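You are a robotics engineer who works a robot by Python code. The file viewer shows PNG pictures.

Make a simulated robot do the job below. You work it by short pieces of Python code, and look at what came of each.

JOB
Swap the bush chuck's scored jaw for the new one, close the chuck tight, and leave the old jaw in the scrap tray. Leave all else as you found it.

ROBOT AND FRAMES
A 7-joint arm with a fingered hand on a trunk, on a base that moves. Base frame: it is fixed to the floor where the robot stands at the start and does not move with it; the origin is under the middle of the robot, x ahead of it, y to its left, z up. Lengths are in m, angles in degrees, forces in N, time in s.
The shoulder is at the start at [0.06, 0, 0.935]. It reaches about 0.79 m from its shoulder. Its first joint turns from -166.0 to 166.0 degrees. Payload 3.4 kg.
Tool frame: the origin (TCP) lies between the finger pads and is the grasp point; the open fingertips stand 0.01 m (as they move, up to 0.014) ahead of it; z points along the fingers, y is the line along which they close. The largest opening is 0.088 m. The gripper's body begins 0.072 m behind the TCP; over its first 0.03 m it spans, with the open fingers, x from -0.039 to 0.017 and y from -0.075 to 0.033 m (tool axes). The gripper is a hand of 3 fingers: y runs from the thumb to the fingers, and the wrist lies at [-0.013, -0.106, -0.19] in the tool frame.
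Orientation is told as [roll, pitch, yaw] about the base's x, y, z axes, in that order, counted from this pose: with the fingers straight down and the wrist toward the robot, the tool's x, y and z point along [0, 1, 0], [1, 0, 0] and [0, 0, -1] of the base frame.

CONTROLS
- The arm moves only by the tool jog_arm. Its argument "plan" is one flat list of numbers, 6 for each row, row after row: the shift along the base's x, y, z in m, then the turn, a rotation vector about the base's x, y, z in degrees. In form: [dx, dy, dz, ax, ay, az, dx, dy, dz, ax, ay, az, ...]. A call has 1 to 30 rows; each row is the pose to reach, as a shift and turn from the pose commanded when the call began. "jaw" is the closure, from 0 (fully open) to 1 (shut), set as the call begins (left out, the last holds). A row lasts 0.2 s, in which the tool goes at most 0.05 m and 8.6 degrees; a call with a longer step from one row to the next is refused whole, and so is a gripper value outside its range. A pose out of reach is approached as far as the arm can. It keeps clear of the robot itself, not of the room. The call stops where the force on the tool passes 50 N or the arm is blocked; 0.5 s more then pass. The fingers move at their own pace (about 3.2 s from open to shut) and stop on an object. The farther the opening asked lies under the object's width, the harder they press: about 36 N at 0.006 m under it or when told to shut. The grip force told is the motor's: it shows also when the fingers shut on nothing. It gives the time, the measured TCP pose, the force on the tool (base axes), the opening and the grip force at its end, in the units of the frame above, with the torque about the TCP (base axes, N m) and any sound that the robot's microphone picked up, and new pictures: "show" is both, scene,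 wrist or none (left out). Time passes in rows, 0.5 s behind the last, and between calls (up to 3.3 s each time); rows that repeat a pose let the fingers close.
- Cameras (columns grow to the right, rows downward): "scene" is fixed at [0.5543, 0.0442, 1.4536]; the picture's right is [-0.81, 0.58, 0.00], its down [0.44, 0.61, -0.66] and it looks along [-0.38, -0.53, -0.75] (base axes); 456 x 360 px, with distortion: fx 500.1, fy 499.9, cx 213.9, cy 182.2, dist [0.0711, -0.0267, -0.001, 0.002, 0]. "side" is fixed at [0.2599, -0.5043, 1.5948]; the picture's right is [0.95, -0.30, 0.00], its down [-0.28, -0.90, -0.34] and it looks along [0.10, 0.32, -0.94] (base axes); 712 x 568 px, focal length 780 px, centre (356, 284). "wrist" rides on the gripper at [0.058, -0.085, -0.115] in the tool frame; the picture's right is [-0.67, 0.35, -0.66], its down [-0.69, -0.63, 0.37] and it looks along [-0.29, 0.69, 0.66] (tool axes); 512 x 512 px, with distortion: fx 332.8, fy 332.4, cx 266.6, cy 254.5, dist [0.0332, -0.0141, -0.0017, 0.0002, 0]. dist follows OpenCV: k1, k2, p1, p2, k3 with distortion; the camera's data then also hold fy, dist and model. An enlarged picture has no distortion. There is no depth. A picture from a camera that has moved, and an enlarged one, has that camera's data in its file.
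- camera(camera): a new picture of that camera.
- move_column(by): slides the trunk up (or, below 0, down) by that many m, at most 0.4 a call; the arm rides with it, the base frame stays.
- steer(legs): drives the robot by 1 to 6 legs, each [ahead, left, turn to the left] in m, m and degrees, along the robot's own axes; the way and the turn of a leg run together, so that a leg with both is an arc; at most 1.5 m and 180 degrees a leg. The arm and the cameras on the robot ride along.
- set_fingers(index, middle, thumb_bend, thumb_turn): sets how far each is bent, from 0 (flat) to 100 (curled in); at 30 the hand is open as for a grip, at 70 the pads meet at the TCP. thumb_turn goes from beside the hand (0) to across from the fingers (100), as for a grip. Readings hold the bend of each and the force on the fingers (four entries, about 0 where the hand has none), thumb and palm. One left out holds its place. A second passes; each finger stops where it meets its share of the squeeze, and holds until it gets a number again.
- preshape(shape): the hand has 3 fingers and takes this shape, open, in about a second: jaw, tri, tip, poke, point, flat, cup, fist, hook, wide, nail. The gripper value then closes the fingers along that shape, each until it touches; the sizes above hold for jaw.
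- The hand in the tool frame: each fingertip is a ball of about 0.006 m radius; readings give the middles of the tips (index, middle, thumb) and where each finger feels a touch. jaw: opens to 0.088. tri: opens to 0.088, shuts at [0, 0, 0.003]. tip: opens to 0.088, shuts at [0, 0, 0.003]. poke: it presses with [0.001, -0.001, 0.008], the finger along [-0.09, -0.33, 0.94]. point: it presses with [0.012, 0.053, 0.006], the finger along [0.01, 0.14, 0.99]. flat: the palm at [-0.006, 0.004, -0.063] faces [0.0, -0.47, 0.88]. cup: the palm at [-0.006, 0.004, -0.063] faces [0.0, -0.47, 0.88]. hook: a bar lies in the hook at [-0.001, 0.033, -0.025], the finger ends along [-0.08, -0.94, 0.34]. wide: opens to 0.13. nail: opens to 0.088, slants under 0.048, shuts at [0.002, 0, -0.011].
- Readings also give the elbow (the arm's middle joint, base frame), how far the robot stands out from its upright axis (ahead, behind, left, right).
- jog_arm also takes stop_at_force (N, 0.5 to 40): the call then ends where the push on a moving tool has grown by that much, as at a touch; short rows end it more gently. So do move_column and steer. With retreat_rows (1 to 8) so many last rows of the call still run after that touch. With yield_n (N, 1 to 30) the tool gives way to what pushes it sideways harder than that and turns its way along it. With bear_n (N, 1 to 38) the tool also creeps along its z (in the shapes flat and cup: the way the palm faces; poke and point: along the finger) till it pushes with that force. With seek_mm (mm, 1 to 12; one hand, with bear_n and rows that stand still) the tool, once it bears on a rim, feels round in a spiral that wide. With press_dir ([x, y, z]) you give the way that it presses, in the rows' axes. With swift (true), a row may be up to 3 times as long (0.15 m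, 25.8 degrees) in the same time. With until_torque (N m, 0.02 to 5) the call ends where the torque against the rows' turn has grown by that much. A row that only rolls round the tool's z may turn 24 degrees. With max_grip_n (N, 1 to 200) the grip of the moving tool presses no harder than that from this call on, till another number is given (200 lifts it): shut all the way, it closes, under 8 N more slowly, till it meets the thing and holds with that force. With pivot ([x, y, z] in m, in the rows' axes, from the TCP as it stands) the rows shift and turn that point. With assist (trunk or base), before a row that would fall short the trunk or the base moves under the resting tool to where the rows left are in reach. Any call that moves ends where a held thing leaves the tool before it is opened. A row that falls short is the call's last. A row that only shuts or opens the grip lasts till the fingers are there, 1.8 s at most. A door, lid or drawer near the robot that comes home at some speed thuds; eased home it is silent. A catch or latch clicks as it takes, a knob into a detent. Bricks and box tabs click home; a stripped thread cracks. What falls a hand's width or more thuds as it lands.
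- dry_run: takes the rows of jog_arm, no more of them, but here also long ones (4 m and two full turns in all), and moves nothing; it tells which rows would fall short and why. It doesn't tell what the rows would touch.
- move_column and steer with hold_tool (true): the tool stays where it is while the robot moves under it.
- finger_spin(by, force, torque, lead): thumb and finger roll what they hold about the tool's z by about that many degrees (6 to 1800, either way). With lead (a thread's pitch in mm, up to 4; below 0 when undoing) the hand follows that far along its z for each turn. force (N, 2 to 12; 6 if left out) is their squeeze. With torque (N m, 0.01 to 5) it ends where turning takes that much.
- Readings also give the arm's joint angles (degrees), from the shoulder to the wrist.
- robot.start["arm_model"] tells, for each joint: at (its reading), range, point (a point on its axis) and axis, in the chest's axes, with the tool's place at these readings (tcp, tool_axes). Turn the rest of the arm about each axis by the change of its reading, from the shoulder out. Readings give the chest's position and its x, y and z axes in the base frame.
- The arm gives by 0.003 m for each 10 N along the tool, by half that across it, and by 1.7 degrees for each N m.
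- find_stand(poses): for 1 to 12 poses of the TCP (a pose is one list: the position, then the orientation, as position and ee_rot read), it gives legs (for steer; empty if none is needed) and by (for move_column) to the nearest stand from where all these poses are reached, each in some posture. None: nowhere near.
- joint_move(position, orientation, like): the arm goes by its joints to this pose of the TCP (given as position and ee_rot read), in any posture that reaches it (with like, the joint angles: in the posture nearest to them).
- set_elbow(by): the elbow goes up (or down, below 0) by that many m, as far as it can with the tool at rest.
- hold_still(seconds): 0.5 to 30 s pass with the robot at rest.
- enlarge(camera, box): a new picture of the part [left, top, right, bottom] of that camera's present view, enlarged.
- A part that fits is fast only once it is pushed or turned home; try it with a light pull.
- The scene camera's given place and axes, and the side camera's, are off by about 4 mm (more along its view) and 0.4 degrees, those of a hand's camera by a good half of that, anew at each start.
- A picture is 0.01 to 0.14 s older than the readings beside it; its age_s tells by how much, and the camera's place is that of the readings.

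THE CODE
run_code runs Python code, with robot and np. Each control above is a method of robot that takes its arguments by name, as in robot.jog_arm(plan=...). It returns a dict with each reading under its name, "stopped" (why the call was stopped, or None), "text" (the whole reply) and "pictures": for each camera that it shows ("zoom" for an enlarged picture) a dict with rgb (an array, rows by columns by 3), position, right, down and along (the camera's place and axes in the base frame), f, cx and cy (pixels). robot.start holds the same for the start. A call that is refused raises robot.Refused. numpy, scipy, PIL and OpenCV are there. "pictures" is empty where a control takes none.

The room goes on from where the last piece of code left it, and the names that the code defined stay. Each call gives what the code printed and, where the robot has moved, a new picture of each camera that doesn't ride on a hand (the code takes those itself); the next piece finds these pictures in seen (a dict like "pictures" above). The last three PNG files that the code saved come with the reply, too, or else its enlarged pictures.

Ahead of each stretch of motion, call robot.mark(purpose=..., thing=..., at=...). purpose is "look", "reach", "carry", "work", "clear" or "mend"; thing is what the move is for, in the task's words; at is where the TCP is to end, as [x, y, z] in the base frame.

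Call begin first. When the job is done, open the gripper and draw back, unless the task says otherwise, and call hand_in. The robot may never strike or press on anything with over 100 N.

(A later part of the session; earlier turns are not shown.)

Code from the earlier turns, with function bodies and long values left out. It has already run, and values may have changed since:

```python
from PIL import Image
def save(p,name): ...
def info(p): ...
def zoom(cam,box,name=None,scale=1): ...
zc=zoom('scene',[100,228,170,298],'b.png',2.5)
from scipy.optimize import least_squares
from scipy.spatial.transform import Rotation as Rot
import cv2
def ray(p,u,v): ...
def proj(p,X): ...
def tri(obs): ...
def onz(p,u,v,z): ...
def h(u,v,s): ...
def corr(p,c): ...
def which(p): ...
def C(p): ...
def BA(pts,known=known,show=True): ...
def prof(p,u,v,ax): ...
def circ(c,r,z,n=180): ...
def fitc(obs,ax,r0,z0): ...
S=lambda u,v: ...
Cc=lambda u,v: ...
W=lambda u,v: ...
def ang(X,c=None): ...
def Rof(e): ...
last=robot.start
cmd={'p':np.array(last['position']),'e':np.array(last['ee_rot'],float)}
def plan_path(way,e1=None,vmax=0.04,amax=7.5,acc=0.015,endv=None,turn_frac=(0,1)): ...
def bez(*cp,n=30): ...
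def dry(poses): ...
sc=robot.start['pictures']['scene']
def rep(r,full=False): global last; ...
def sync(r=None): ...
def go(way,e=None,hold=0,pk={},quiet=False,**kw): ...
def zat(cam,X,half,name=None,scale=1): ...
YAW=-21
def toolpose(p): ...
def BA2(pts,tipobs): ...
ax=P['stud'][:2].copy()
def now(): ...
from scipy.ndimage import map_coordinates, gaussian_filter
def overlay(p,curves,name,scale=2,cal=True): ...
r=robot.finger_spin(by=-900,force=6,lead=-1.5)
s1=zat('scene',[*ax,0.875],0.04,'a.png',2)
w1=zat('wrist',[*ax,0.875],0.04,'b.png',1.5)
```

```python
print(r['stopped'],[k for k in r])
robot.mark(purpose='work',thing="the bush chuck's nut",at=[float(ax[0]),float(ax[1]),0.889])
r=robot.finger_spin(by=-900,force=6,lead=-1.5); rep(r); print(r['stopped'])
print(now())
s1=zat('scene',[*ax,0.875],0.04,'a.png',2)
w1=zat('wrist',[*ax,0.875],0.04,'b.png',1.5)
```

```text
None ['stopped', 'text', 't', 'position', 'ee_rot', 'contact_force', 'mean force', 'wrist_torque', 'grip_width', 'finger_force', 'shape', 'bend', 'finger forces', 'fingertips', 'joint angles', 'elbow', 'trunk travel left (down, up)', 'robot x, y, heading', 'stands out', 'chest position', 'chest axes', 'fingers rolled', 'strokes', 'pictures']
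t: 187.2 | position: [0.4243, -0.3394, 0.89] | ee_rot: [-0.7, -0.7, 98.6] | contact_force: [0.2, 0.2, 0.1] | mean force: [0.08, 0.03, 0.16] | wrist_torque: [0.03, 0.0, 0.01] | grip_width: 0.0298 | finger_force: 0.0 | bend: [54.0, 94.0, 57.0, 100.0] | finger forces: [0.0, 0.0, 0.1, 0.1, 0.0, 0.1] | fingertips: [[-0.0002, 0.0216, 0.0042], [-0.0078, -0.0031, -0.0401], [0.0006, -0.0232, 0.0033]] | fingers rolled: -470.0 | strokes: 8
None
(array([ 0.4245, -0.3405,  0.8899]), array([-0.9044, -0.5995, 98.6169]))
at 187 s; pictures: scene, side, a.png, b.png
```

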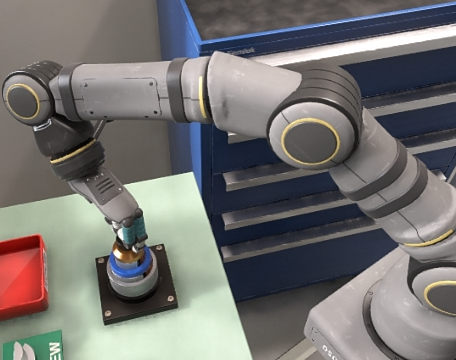

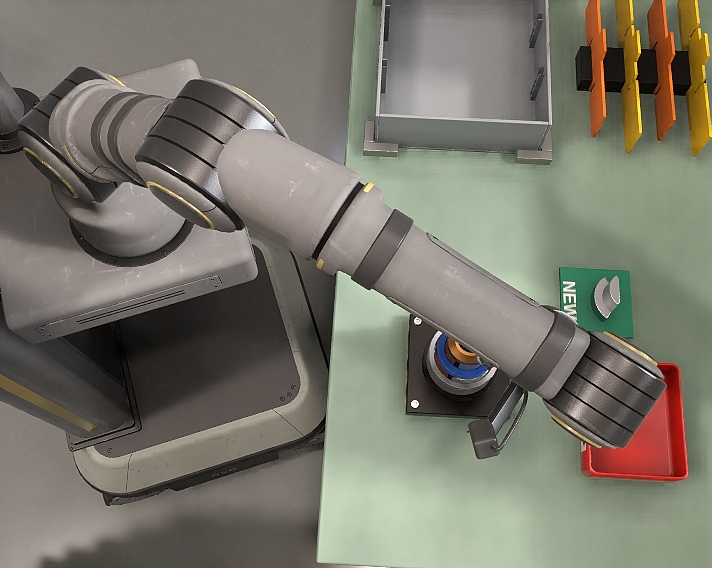

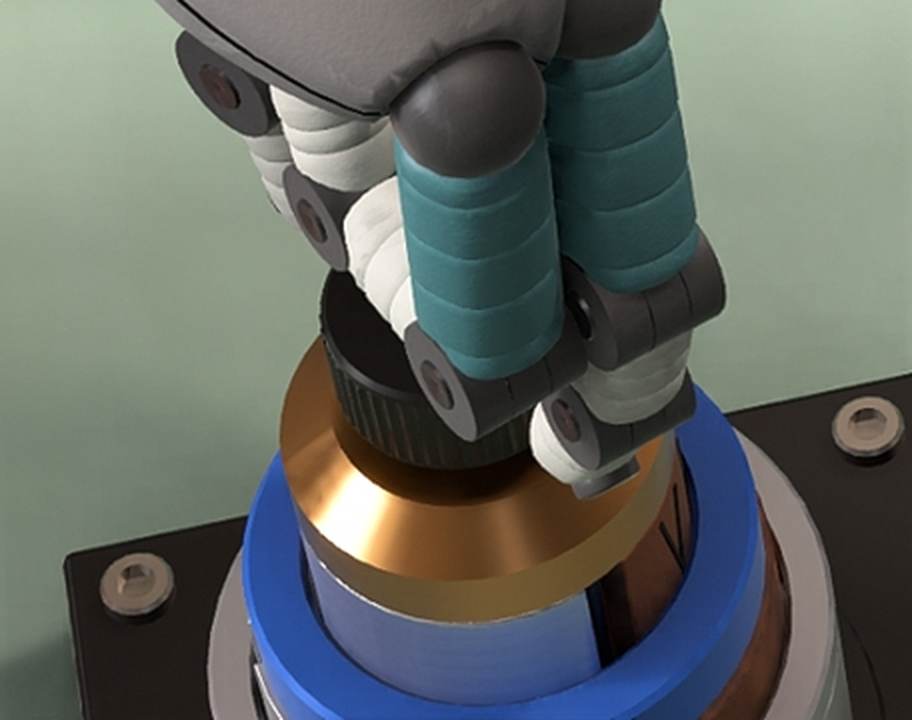

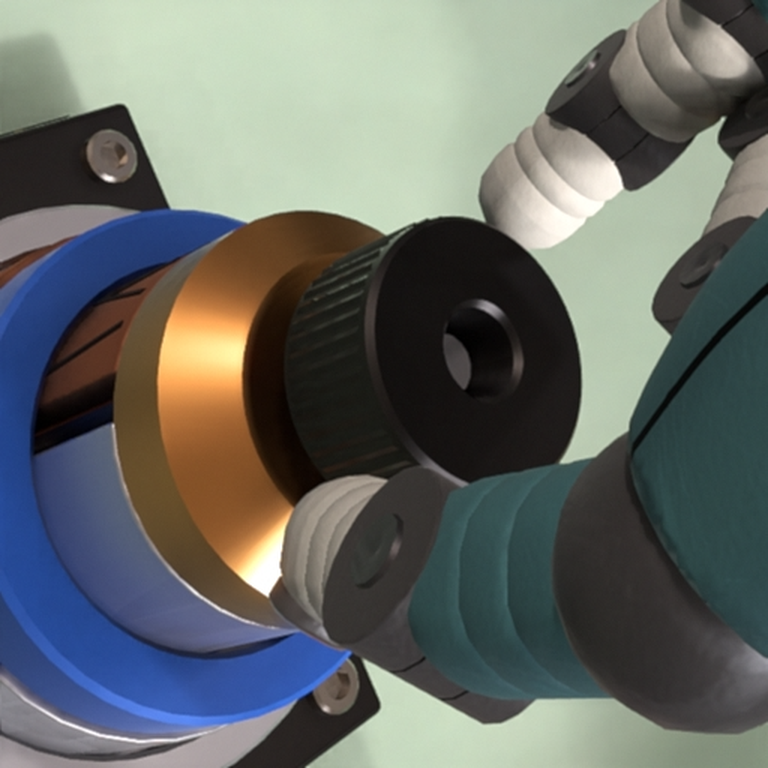

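```python
print(r['joint angles'],r['elbow'],r['chest position'])
for y in(60,20,-21,-45,-70,120,135):
    cmd['p']=np.array([0.4244,-0.340,0.89]); cmd['e']=np.array([-0.8,-0.6,98.6])
    print(y,dry([[.4254,-.34,.886,0,0,y]]).split('fingertips')[0])
# nut top from the wrist picture, with the camera shifted so that the cap's edge fits
def fit_shift(p,obs,s):
    q=C(p)
    def f(x):
        q2=dict(q); q2['position']=q['position']+x
        return np.r_[[(np.linalg.norm(onz(q2,*h(u,v,s),z)[:2]-ax)-r_)/0.0002 for (u,v,r_,z) in obs],x/0.001]
    x=least_squares(f,np.zeros(3),x_scale=.001).x; q2=dict(q); q2['position']=q['position']+x; return q2,x
q2,x=fit_shift(w1,[(160,370,.0213,.8648),(305,211,.0213,.8648),(200,510,.0213,.8648),(34,430,.0223,.841),(210,658,.0223,.841),(90,593,.0223,.841),(245,360,.0147,.8695)],1.5); print(x)
o,d=ray(q2,*h(483,351,1.5)); t=((ax-o[:2])@d[:2])/(d[:2]@d[:2]); print(o+t*d)
```

```text
[56.1, 41.8, 9.0, 60.2, 15.4, 109.5, -145.3] [0.2483, -0.2135, 1.1083] [0.0693, -0.0497, 0.9338]
60 every row is in reach

20 every row is in reach

-21 every row is in reach

-45 every row is in reach

-70 every row is in reach

120 every row is in reach

135 would fall short: row 1 (row 1: joint 6 at its end (1 is at the shoulder); short by 0.003 m and 13.0 degrees; the last pose is in reach with the trunk moved by 0.05 m; with assist the robot looks for a place from which the rows are in reach)

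[-0.0006 -0.0011 -0.0009]
[ 0.4254 -0.3399  0.8879]
at 187 s; pictures: scene, side
```

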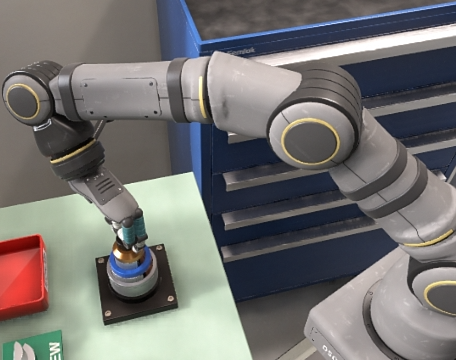

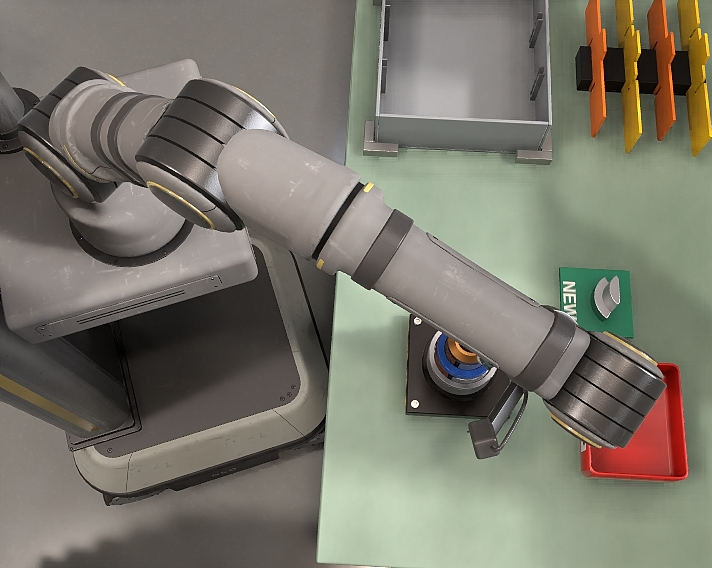

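```python
def turn_rows(p1,e1,amax=13,acc=5):
    rv=Rot.from_matrix(Rof(e1)@Rof(cmd['e']).T).as_rotvec(degrees=True); A=np.linalg.norm(rv)
    for n in range(1,31):
        i=np.arange(n); v=np.minimum(np.minimum((i+0.7)*acc,(n-i-0.3)*acc),amax)
        if v.sum()>=A: break
    s=np.cumsum(v)/v.sum()
    return np.hstack([np.outer(s,np.array(p1)-cmd['p']),np.outer(s,rv)])
def jog(rows,p1=None,e1=None,**kw):
    r=robot.jog_arm(plan=[float(x) for x in np.array(rows).ravel()],**kw)
    global last; last=r
    if p1 is not None: cmd['p']=np.array(p1,float)
    if e1 is not None: cmd['e']=np.array(e1,float)
    if r['stopped']: sync(r)
    return r
def turn(p1,e1,amax=13,**kw):
    try: return jog(turn_rows(p1,e1,amax),p1,e1,**kw)
    except robot.Refused as ex:
        print('refused',ex); return jog(turn_rows(p1,e1,8.5),p1,e1,**kw)
def grip(jaw,n=1,**kw): return jog(np.zeros((n,6)),jaw=jaw,**kw)
cmd['p']=np.array([0.4243,-0.340,0.8897]); cmd['e']=np.array([-0.8,-0.6,98.6])
ntop=0.8879
robot.mark(purpose='work',thing="the bush chuck's nut",at=[float(ax[0]),float(ax[1]),0.887])
r=turn([*ax,ntop-0.003],[0,0,-50],jaw=0.56); rep(r); print(now(),r['joint angles'])
s1=zat('scene',[*ax,0.875],0.04,'a.png',2)
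w1=zat('wrist',[*ax,0.875],0.04,'b.png',1.5)
```

```text
t: 190.7 | position: [0.4254, -0.3395, 0.8842] | ee_rot: [0.2, -0.2, -50.0] | contact_force: [-0.1, -0.3, 0.5] | wrist_torque: [0.01, 0.01, -0.01] | grip_width: 0.0359 | finger_force: 0.1 | bend: [52.0, 93.0, 54.0, 100.0] | finger forces: [0.0, 0.0, 0.0, 0.0, 0.1, 0.0] | fingertips: [[-0.0001, 0.0254, 0.0046], [-0.0078, -0.0031, -0.0401], [0.0, -0.0266, 0.0034]] | joints allow a turn about the tool's z of: [0.0, 0.0]
(array([ 0.4258, -0.3391,  0.8841]), array([  0.0657,   0.0347, -49.9865])) [52.0, -3.0, 6.8, 122.4, -6.2, 23.8, 9.8]
at 191 s; pictures: scene, side, a.png, b.png
```

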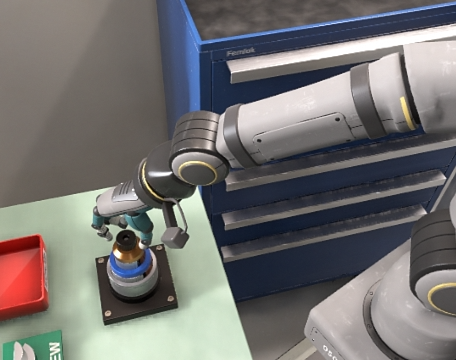

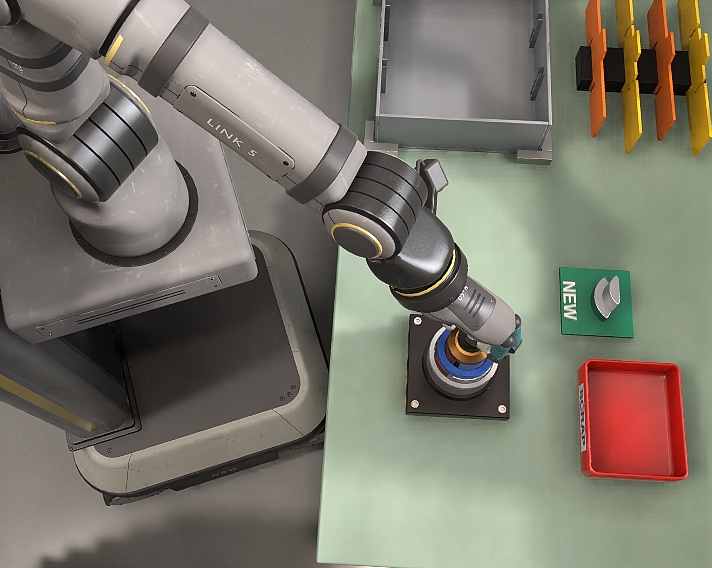

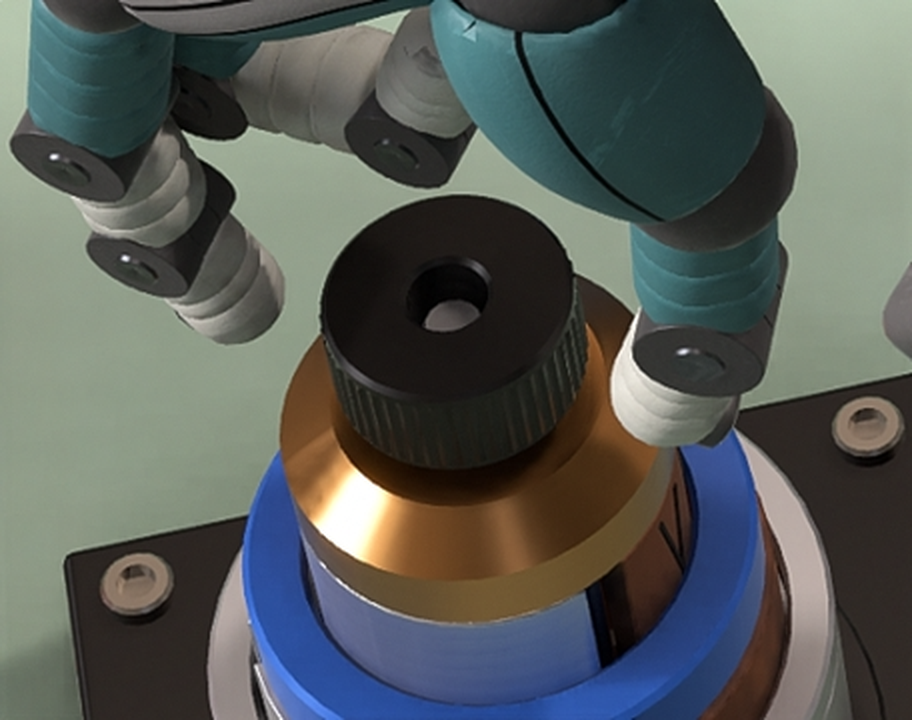

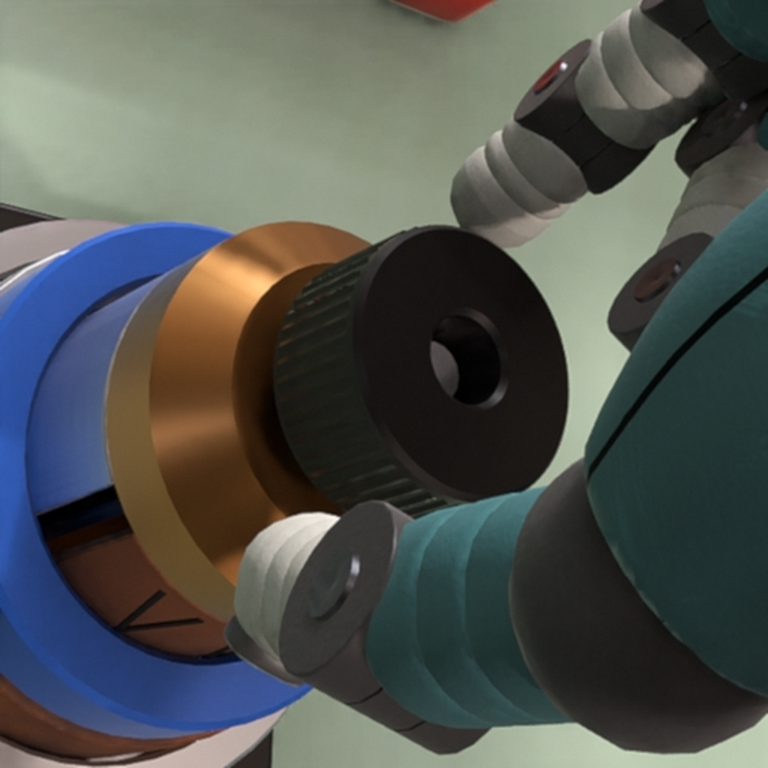

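```python
def nut_top(p=None):
    p=p or zat('scene',[*ax,0.875],0.04); q=C(p)
    g=gaussian_filter(p['rgb'][:,:,1].astype(float),0.7)
    a=np.radians(np.linspace(235,320,30)); best=[]
    zz=np.arange(0.880,0.900,0.00005)
    for z in zz:
        def s(r_):
            uv=proj(q,np.stack([ax[0]+r_*np.cos(a),ax[1]+r_*np.sin(a),np.full(len(a),z)],1)); return map_coordinates(g,[uv[:,1],uv[:,0]],order=1)
        best.append(np.mean(s(.0137)-s(.0131)))
    return zz[int(np.argmax(best))],round(max(best))
print(nut_top(zc),nut_top(s1))
def stroke_off(pull=0.001,y1=100):
    r=grip(1.0,max_grip_n=8); f0=r['contact_force']; g0=r['grip_width'],r['finger_force'],r['fingertips'][0],r['fingertips'][2]
    p1=cmd['p']+[0,0,(y1-cmd['e'][2])/360*0.00125+pull]
    r=turn(p1,[0,0,y1],amax=12)
    print('grip',f0,g0); rep(r)
stroke_off()
print(now())
s1=zat('scene',[*ax,0.875],0.04,'a.png',2)
w1=zat('wrist',[*ax,0.875],0.04,'b.png',1.5)
```

```text
(np.float64(0.8829999999999997), 96) (np.float64(0.8875499999999992), 115)
grip [1.4, 0.8, -0.1] (0.0194, 7.6, [-0.0001, 0.016, 0.0031], [0.0008, -0.0176, 0.0033])
t: 195.6 | position: [0.4257, -0.3396, 0.8878] | ee_rot: [-0.2, -0.2, 100.2] | contact_force: [-4.3, -0.2, -0.3] | wrist_torque: [0.0, 0.01, 0.02] | grip_width: 0.0177 | finger_force: 8.0 | bend: [59.0, 100.0, 62.0, 100.0] | finger forces: [8.7, 0.1, 0.1, 0.1, 7.9, 0.0] | fingertips: [[-0.0009, 0.017, 0.0033], [-0.0073, -0.0017, -0.0495], [-0.0001, -0.0173, 0.0033]] | touch: [[0.0004, 0.014, 0.004], -, [-0.001, -0.0128, 0.003]] | joints allow a turn about the tool's z of: [130.0, -20.0]
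(array([ 0.4256, -0.3408,  0.8868]), array([ -0.2412,  -0.1866, 100.2331]))
at 196 s; pictures: scene, side, a.png, b.png
```

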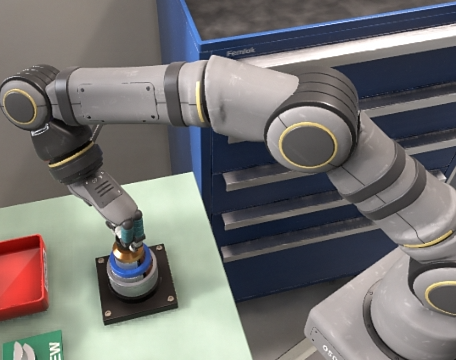

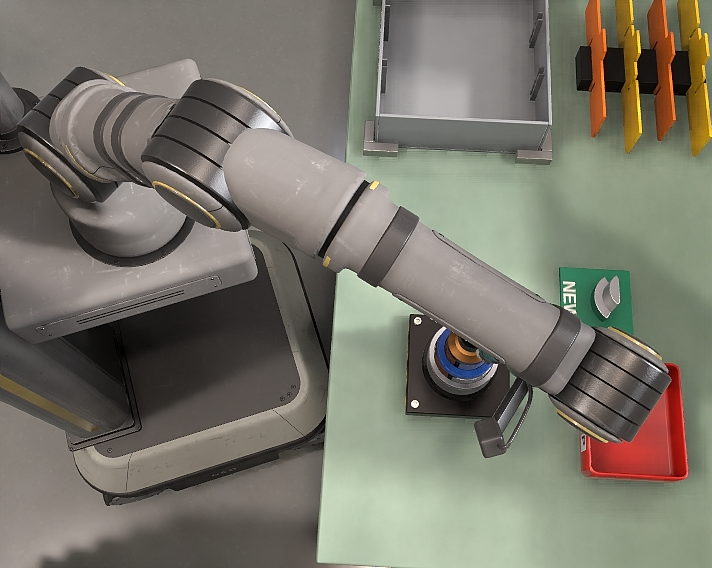

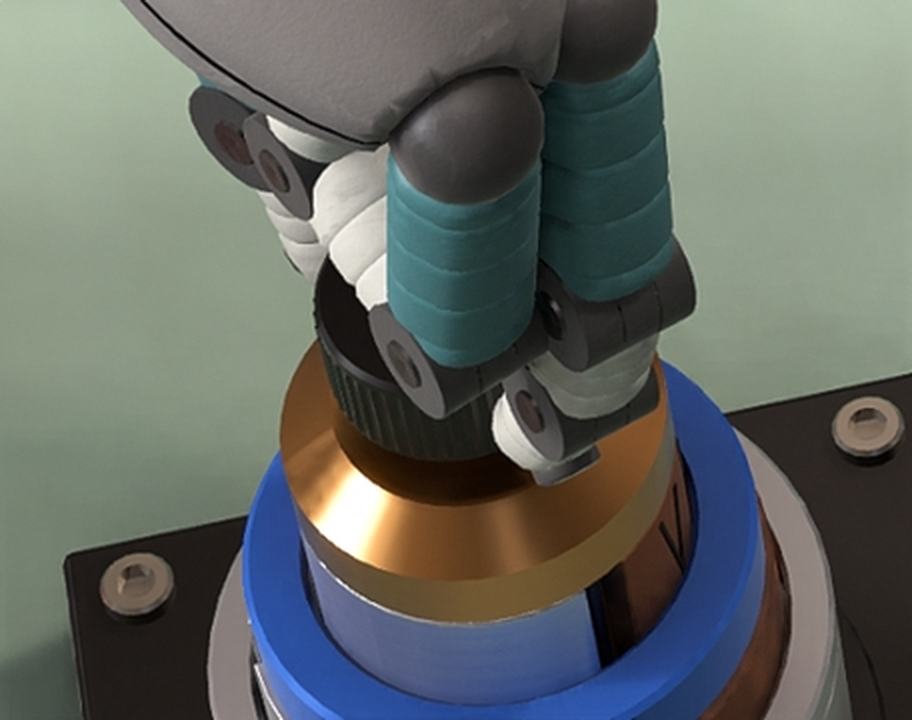

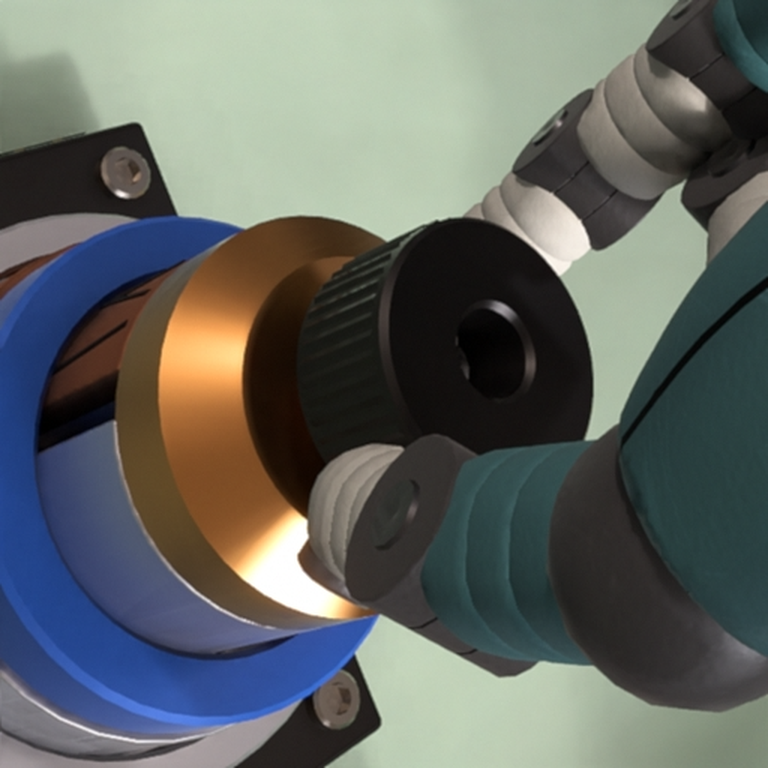

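```python
NUT_XY=np.array([0.415,-0.215])
robot.mark(purpose='carry',thing="the bush chuck's nut",at=[*map(float,NUT_XY),0.771])
r=go([cmd['p']+[-0.001,0,0.002],cmd['p']+[-0.001,0,0.016]],pk=dict(vmax=0.005,acc=0.003),stop_at_force=6)
print(now())
s1=zat('scene',[*ax,0.88],0.04,'a.png',2)
w1=zat('wrist',[*ax,0.885],0.04,'b.png',1.5)
```

```text
t: 197.1 | position: [0.4258, -0.3394, 0.9034] | ee_rot: [-0.2, -0.1, 100.0] | contact_force: [-0.1, 0.0, 0.0] | wrist_torque: [0.0, 0.02, -0.04] | grip_width: 0.0181 | finger_force: 7.8 | bend: [60.0, 100.0, 61.0, 100.0] | finger forces: [8.0, 0.0, 0.0, 0.0, 8.0, 0.0] | fingertips: [[0.0004, 0.0161, 0.0033], [-0.0073, -0.0017, -0.0495], [-0.0015, -0.0177, 0.0033]] | touch: [[0.0, 0.0128, 0.0036], -, [-0.0015, -0.0129, 0.0028]] | joints allow a turn about the tool's z of: [140.0, -10.0]
(array([ 0.4262, -0.3405,  0.9032]), array([-0.1816, -0.1318, 99.8748]))
at 197 s; pictures: scene, side, a.png, b.png
```

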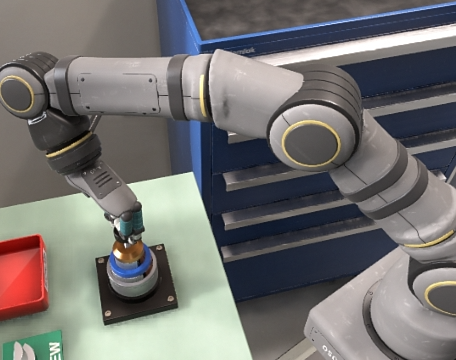

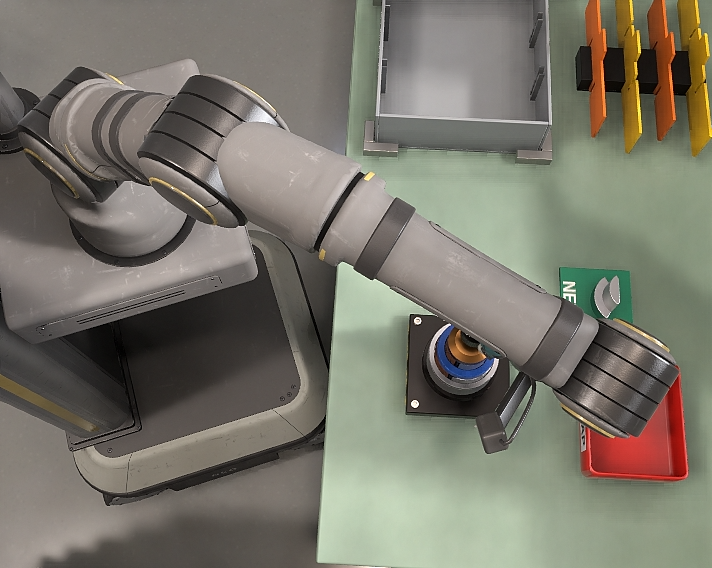

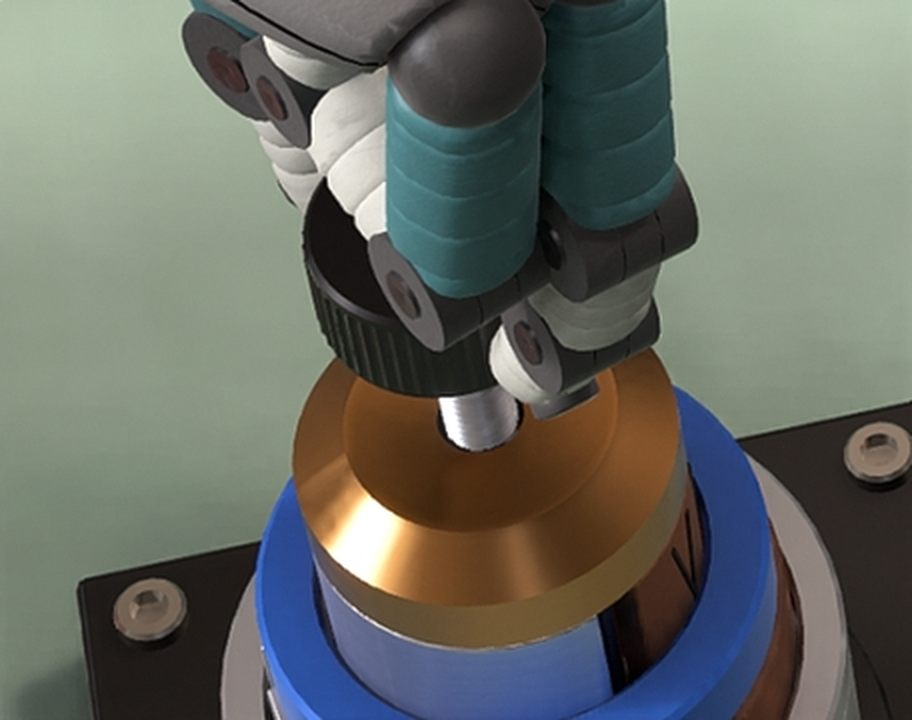

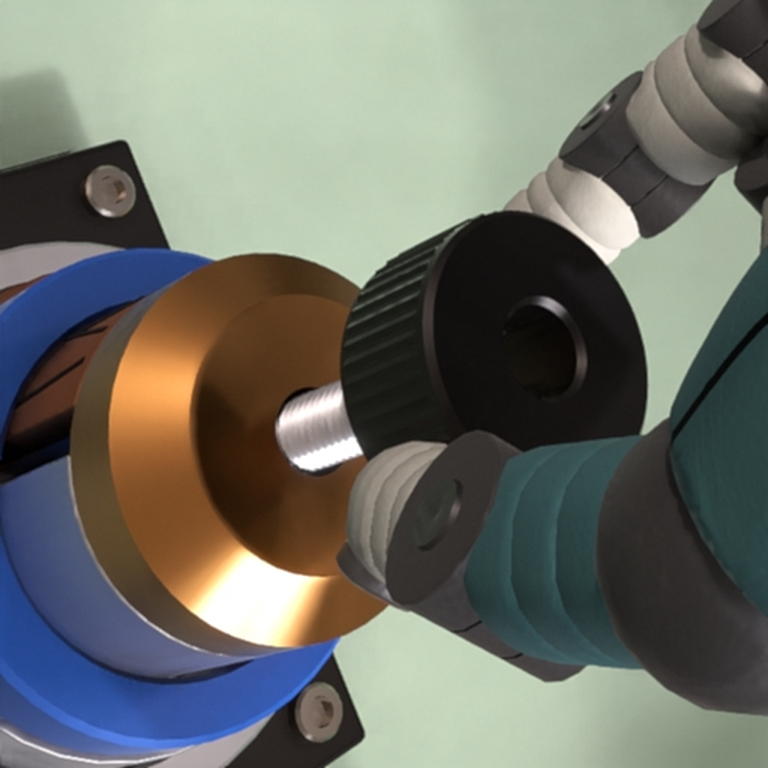

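```python
U=np.array([np.cos(np.radians(-20.8)),np.sin(np.radians(-20.8))]); V=np.array([-U[1],U[0]])
NUT_XY=ax-0.07*U+0.15*V; CAP_XY=ax-0.01*U+0.11*V; RING_XY=ax+0.055*U+0.16*V
print(NUT_XY,CAP_XY,RING_XY)
robot.mark(purpose='carry',thing="the bush chuck's nut",at=[*map(float,NUT_XY),0.7715])
r=go(bez(cmd['p'],cmd['p']+[0,0.02,0.015],[*NUT_XY,0.93],[*NUT_XY,0.88],[*NUT_XY,0.779]),[0,0,YAW],pk=dict(turn_frac=(0,0.8),amax=8.4,endv=0.008))
print(now())
s1=zat('scene',[*NUT_XY,0.77],0.04,'a.png',2) if proj(C(sc),np.array([*NUT_XY,0.77]))[0][1]<350 else None
w1=zat('wrist',[*NUT_XY,0.775],0.04,'b.png',1.5)
```

```text
[ 0.4132 -0.1748] [ 0.4551 -0.2335] [ 0.5336 -0.2099]
t: 200.6 | position: [0.4148, -0.1774, 0.8436] | ee_rot: [-0.1, 0.0, -15.2] | contact_force: [-0.4, 0.1, -0.5] | wrist_torque: [-0.01, 0.02, 0.02] | grip_width: 0.0181 | finger_force: 8.0 | bend: [60.0, 100.0, 61.0, 100.0] | finger forces: [8.1, 0.0, 0.1, 0.0, 8.0, 0.0] | fingertips: [[0.0004, 0.0161, 0.0033], [-0.0073, -0.0017, -0.0495], [0.0007, -0.018, 0.0037]] | touch: [[0.0001, 0.0141, 0.0043], -, [-0.0005, -0.0136, 0.0031]] | out of reach, approached as far as the arm can: row 16 (row 16: joint 4 at its end (1 is at the shoulder); short by 0.011 m and 6.0 degrees) | joints allow a turn about the tool's z of: [0.0, -210.0]
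(array([ 0.4137, -0.1782,  0.8431]), array([ -0.2783,   0.05  , -15.1956]))
at 201 s; pictures: scene, side, b.png
```

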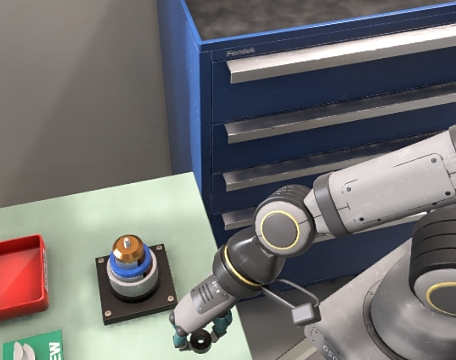

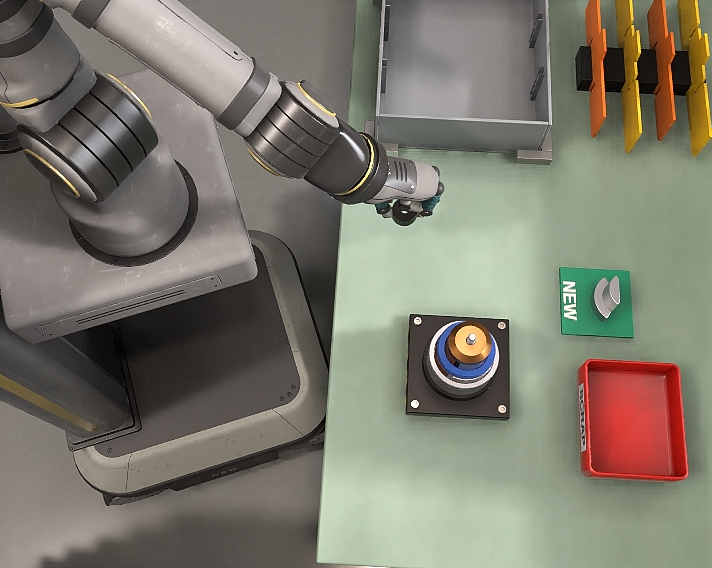

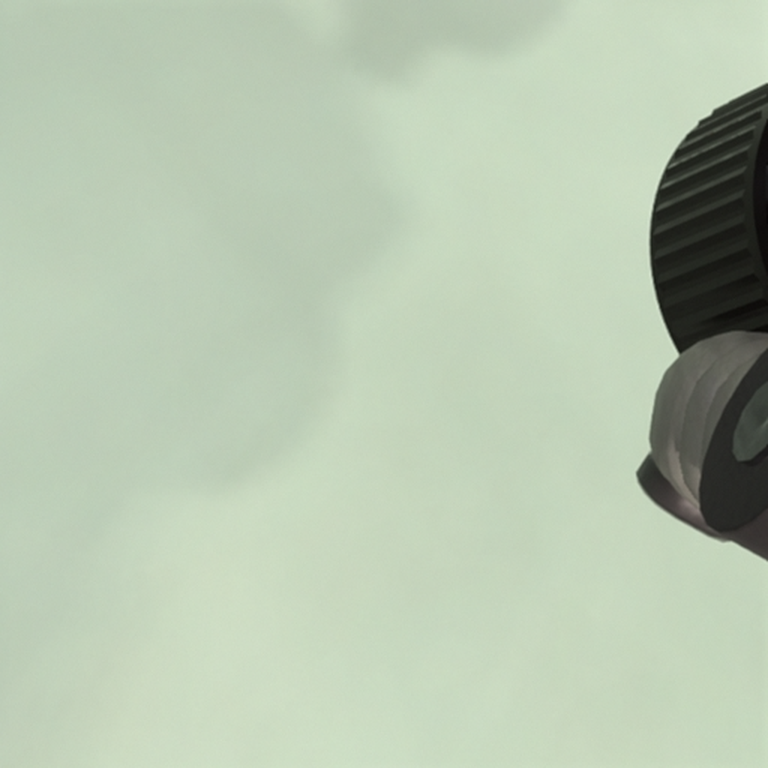

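```python
print(last['joint angles'])
cmd['p']=np.array([0.4142,-0.1778,0.8433]); cmd['e']=np.array([-0.2,0,-15.2])
for xy in [NUT_XY,ax-0.03*U+0.16*V,ax+0.0*U+0.17*V,CAP_XY,ax-0.04*U+0.10*V,ax+0.05*U+0.11*V]:
    for y in(-21,0,20):
        print(xy,y,dry([[*xy,0.82,0,0,y],[*xy,0.77,0,0,y]]).split('fingertips')[0].strip()[:110],'|',robot.find_stand(poses=[[*map(float,xy),0.77,0,0,y]])['text'].replace('\n',' '))
```

```text
[54.1, -21.3, 19.7, 146.7, 47.2, 24.4, -56.7]
[ 0.4132 -0.1748] -21 would fall short: row 1, 2 (row 1: joint 4 at its end (1 is at the shoulder); short by 0.021 m and 5.0 degrees | legs: [] by: -0.1
[ 0.4132 -0.1748] 0 would fall short: row 2 (row 2: joint 4 at its end (1 is at the shoulder); short by 0.03 m and 0.0 degrees; th | legs: [] by: -0.1
[ 0.4132 -0.1748] 20 every row is in reach | legs: [] by: 0.0
[ 0.4541 -0.1797] -21 every row is in reach | legs: [] by: 0.0
[ 0.4541 -0.1797] 0 every row is in reach | legs: [] by: 0.0
[ 0.4541 -0.1797] 20 every row is in reach | legs: [] by: 0.0
[ 0.4857 -0.181 ] -21 every row is in reach | legs: [] by: 0.0
[ 0.4857 -0.181 ] 0 every row is in reach | legs: [] by: 0.0
[ 0.4857 -0.181 ] 20 every row is in reach | legs: [] by: 0.0
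[ 0.4551 -0.2335] -21 every row is in reach | legs: [] by: 0.0
[ 0.4551 -0.2335] 0 every row is in reach | legs: [] by: 0.0
[ 0.4551 -0.2335] 20 every row is in reach | legs: [] by: 0.0
[ 0.4235 -0.2322] -21 every row is in reach | legs: [] by: 0.0
[ 0.4235 -0.2322] 0 every row is in reach | legs: [] by: 0.0
[ 0.4235 -0.2322] 20 every row is in reach | legs: [] by: 0.0
[ 0.5112 -0.2548] -21 every row is in reach | legs: [] by: 0.0
[ 0.5112 -0.2548] 0 every row is in reach | legs: [] by: 0.0
[ 0.5112 -0.2548] 20 every row is in reach | legs: [] by: 0.0
at 201 s; pictures: scene, side
```

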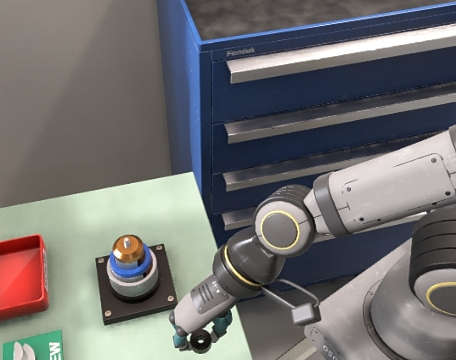

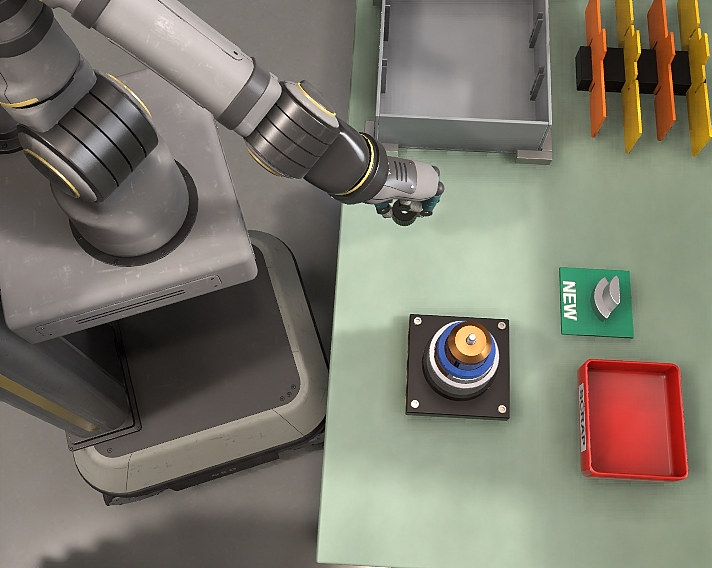

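```python
def go(way,e=None,hold=0,pk={},**kw):
    rows=plan_path(way,e,**pk)
    if hold: rows=np.vstack([rows]+[rows[-1:]]*hold)
    pl=[float(x) for x in rows.ravel()]
    t=robot.dry_run(plan=pl)['text']
    if 'every row' not in t: raise Exception(t)
    r=robot.jog_arm(plan=pl,**kw)
    cmd['p']=np.array(way[-1],float)
    if e is not None: cmd['e']=np.array(e,float)
    rep(r)
    if r['stopped'] or 'bear_n' in kw or 'yield_n' in kw: resync()
    return r
def here():
    p,e=now(); return (p+np.array(last['position']))/2,(e+np.array(last['ee_rot']))/2
def resync(rot=False):
    p,e=here(); cmd['p']=p
    if rot: cmd['e']=e
NUT_XY=ax-0.01*U+0.155*V; CAP_XY=ax-0.035*U+0.10*V; RING_XY=ax+0.055*U+0.11*V
robot.mark(purpose='carry',thing="the bush chuck's nut",at=[*map(float,NUT_XY),0.7715])
r=go(bez(cmd['p'],[*NUT_XY,0.82],[*NUT_XY,0.777]),[0,0,YAW],pk=dict(endv=0.008))
r=go([[*NUT_XY,0.769]],pk=dict(vmax=0.0015),stop_at_force=2)
print(now())
w1=zat('wrist',[*NUT_XY,0.77],0.04,'b.png',1.5)
```

```text
t: 202.1 | position: [0.4707, -0.1919, 0.7764] | ee_rot: [0.0, 0.3, -20.9] | contact_force: [0.3, 0.9, -1.1] | wrist_torque: [0.01, 0.0, 0.01] | grip_width: 0.0181 | finger_force: 8.0 | bend: [60.0, 100.0, 61.0, 100.0] | finger forces: [8.2, 0.0, 0.0, 0.0, 8.1, 0.1] | fingertips: [[0.0004, 0.0161, 0.0033], [-0.0073, -0.0017, -0.0495], [0.0007, -0.018, 0.0037]] | touch: [[0.0003, 0.0127, 0.0037], -, [0.0005, -0.0136, 0.0029]] | joints allow a turn about the tool's z of: [0.0, 0.0]
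t: 203.9 | position: [0.472, -0.1917, 0.7697] | ee_rot: [0.0, 0.2, -21.0] | contact_force: [-0.1, 0.6, 0.2] | wrist_torque: [0.01, -0.01, -0.01] | grip_width: 0.0184 | finger_force: 8.3 | bend: [61.0, 100.0, 61.0, 100.0] | finger forces: [9.4, 0.0, 0.0, 0.0, 8.5, 0.0] | fingertips: [[0.0, 0.0146, 0.0027], [-0.0073, -0.0017, -0.0495], [-0.0005, -0.0181, 0.0033]] | touch: [[0.0006, 0.0132, 0.0041], -, [-0.0014, -0.014, 0.0027]] | joints allow a turn about the tool's z of: [0.0, -220.0] | stopped in row 6: the force on the tool changed by as much as was asked; the commanded pose now lies on the row's line, as far along as the tool got
(array([ 0.4702, -0.1906,  0.7704]), array([  0.0093,   0.2151, -21.0431]))
at 204 s; pictures: scene, side, b.png
```

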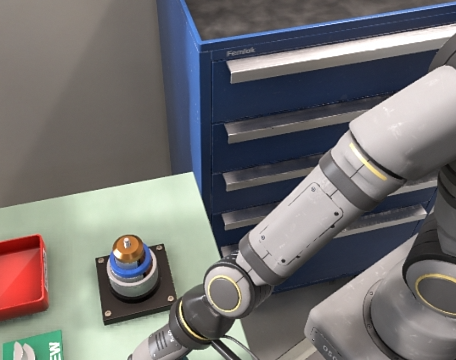

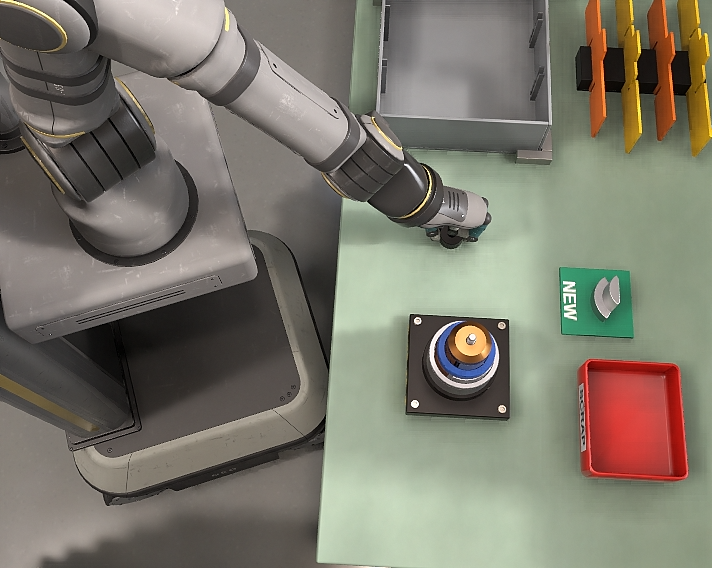

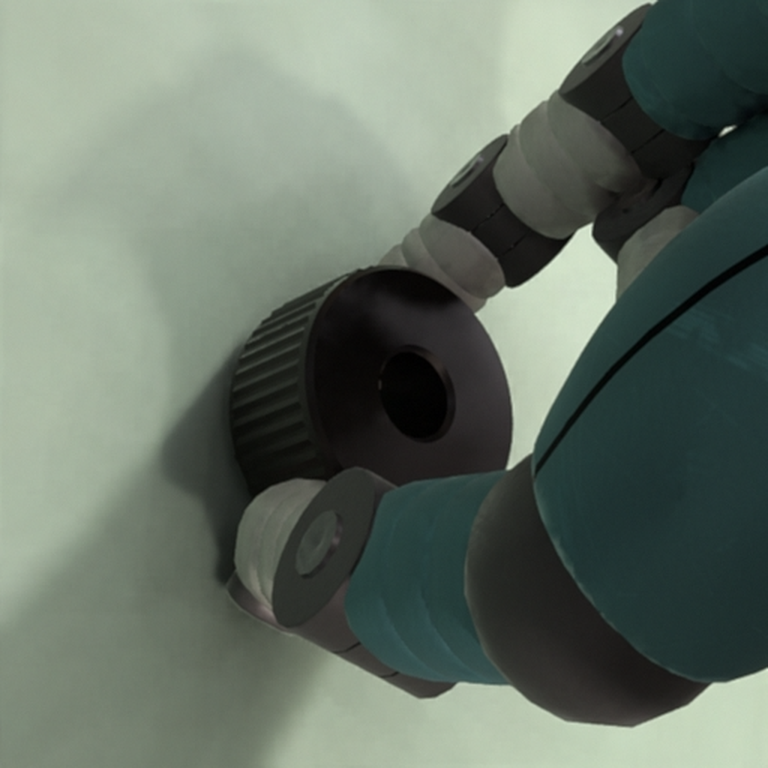

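```python
def go2(rows_pre,way,e=None,pk={},**kw):
    p0=cmd['p'].copy(); pre=np.array(rows_pre,float); cmd['p']=p0+pre[-1,:3]
    rows=plan_path(way,e,**pk); rows[:,:3]+=pre[-1,:3]; cmd['p']=p0
    rows=np.vstack([np.hstack([pre,np.zeros((len(pre),3))]),rows])
    t=robot.dry_run(plan=[float(x) for x in rows.ravel()])['text']
    if 'every row' not in t: raise Exception(t)
    r=jog(rows,way[-1],e,**kw); rep(r); return r
robot.mark(purpose='clear',thing="the bush chuck's nut",at=[*map(float,NUT_XY),0.772])
r=jog([[0,0,0.0007,0,0,0],[0,0,0.0015,0,0,0]],cmd['p']+[0,0,0.0015],jaw=0.56); rep(r)
robot.mark(purpose='reach',thing="the bush chuck's brass cap",at=[*map(float,ax),0.865])
p=cmd['p']
r=go(bez(p,p+[0,0,0.10],p+[0,0,0.17],[*ax,0.95],[*ax,0.93],[*ax,0.878]),jaw=0.3,pk=dict(endv=0.008))
print(here())
s1=zat('scene',[*ax,0.865],0.05,'a.png',2)
w1=zat('wrist',[*ax,0.865],0.05,'b.png',1.5)
dn=zat('side',[*NUT_XY,0.77],0.05,'c.png',1)
```

```text
t: 205.3 | position: [0.471, -0.192, 0.7714] | ee_rot: [0.0, 0.2, -20.9] | contact_force: [0.2, -0.8, 0.2] | wrist_torque: [0.02, 0.0, -0.04] | grip_width: 0.038 | finger_force: 0.0 | bend: [51.0, 94.0, 53.0, 100.0] | finger forces: [0.0, 0.1, 0.0, 0.0, 0.0, 0.0] | fingertips: [[0.0002, 0.0259, 0.0038], [-0.0089, -0.0035, -0.0396], [0.0, -0.0256, 0.0017]] | joints allow a turn about the tool's z of: [0.0, -220.0]
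t: 207.9 | position: [0.4269, -0.3442, 0.8799] | ee_rot: [0.1, 0.1, -20.8] | contact_force: [-0.6, 0.3, -0.8] | wrist_torque: [0.0, 0.01, -0.02] | grip_width: 0.0629 | finger_force: 0.1 | bend: [42.0, 93.0, 42.0, 99.0] | finger forces: [0.0, 0.1, 0.0, 0.1, 0.0, 0.0] | fingertips: [[-0.0007, 0.0362, 0.004], [-0.0089, -0.0035, -0.0396], [0.0003, -0.0382, 0.0018]] | joints allow a turn about the tool's z of: [10.0, -140.0]
(array([ 0.4265, -0.3435,  0.8802]), array([  0.0926,   0.0747, -20.7782]))
at 208 s; pictures: scene, side, a.png, b.png, c.png
```

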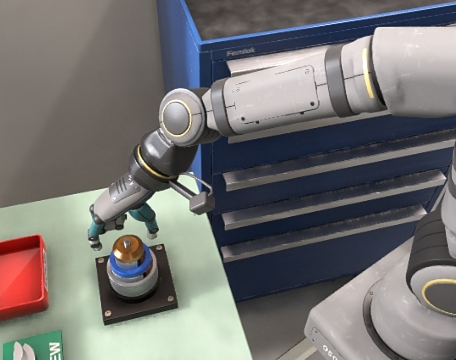

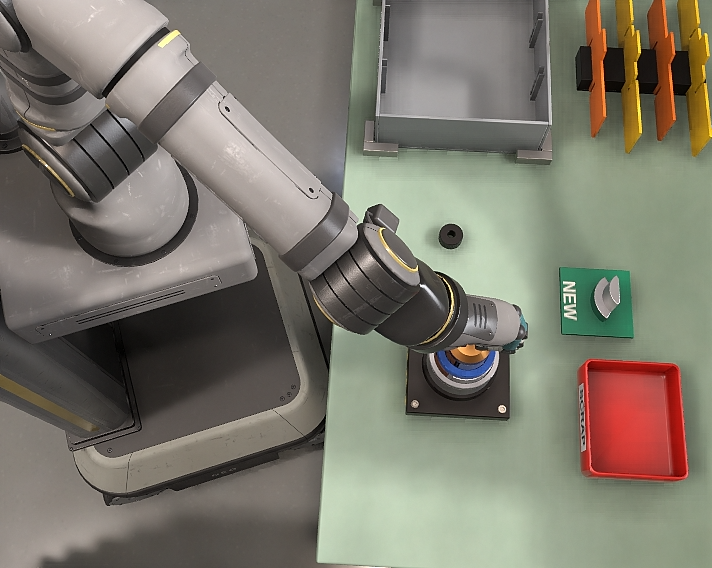

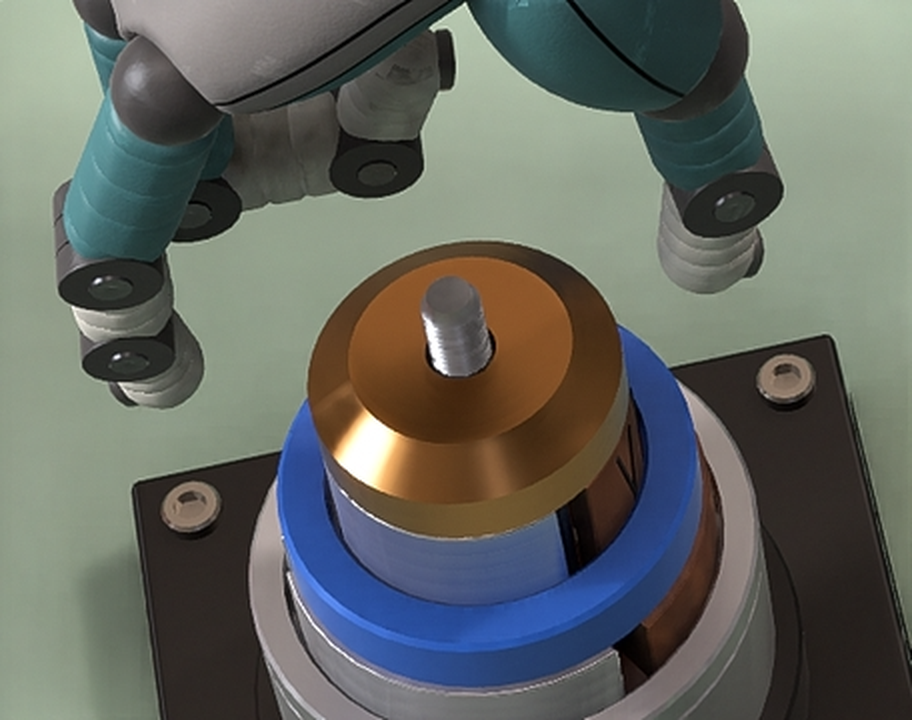

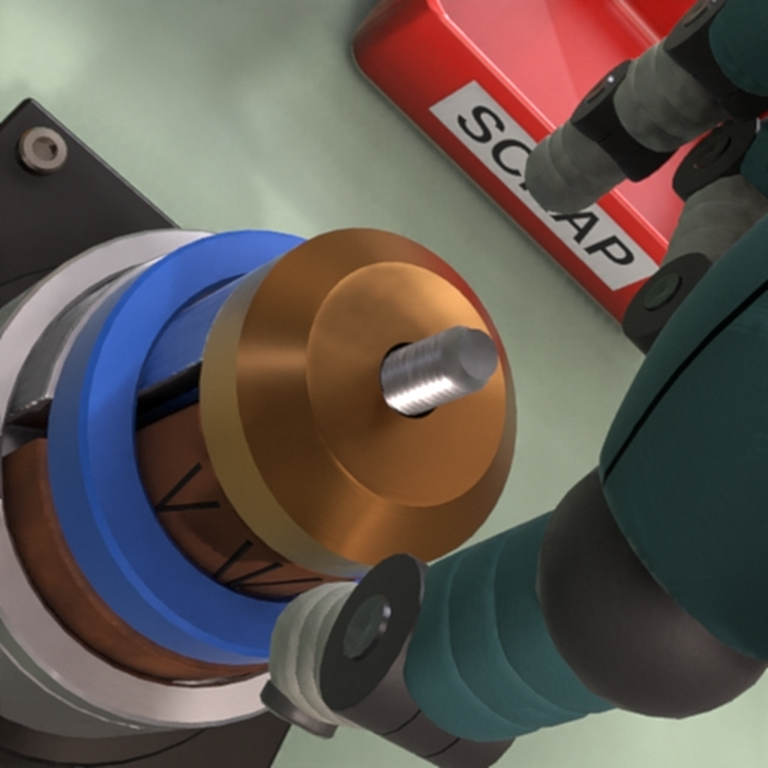

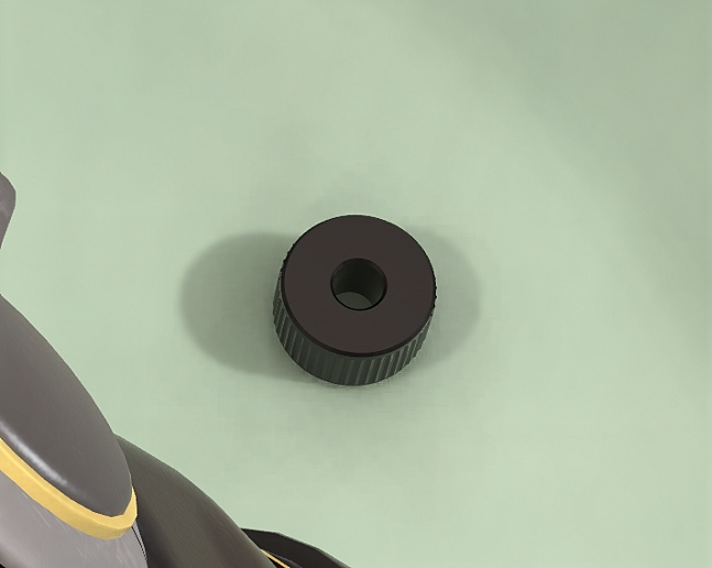

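```python
print(now())
s2=zat('scene',[*ax,0.865],0.05,'a.png',2)
w2=zat('wrist',[*ax,0.865],0.05)
overlay(w2,[circ(ax,.003,.8831,40),circ(ax,.0147,.8695),circ(ax,.0213,.8648),circ(ax,.0223,.841),circ(ax,.031,.820)],'b.png')
print(onz(C(dn),358.5,284,0.7732))
```

```text
(array([ 0.4261, -0.3429,  0.8804]), array([  0.0853,   0.0494, -20.7564]))
[ 0.4704 -0.1926  0.7732]
at 208 s; pictures: a.png, b.png
```

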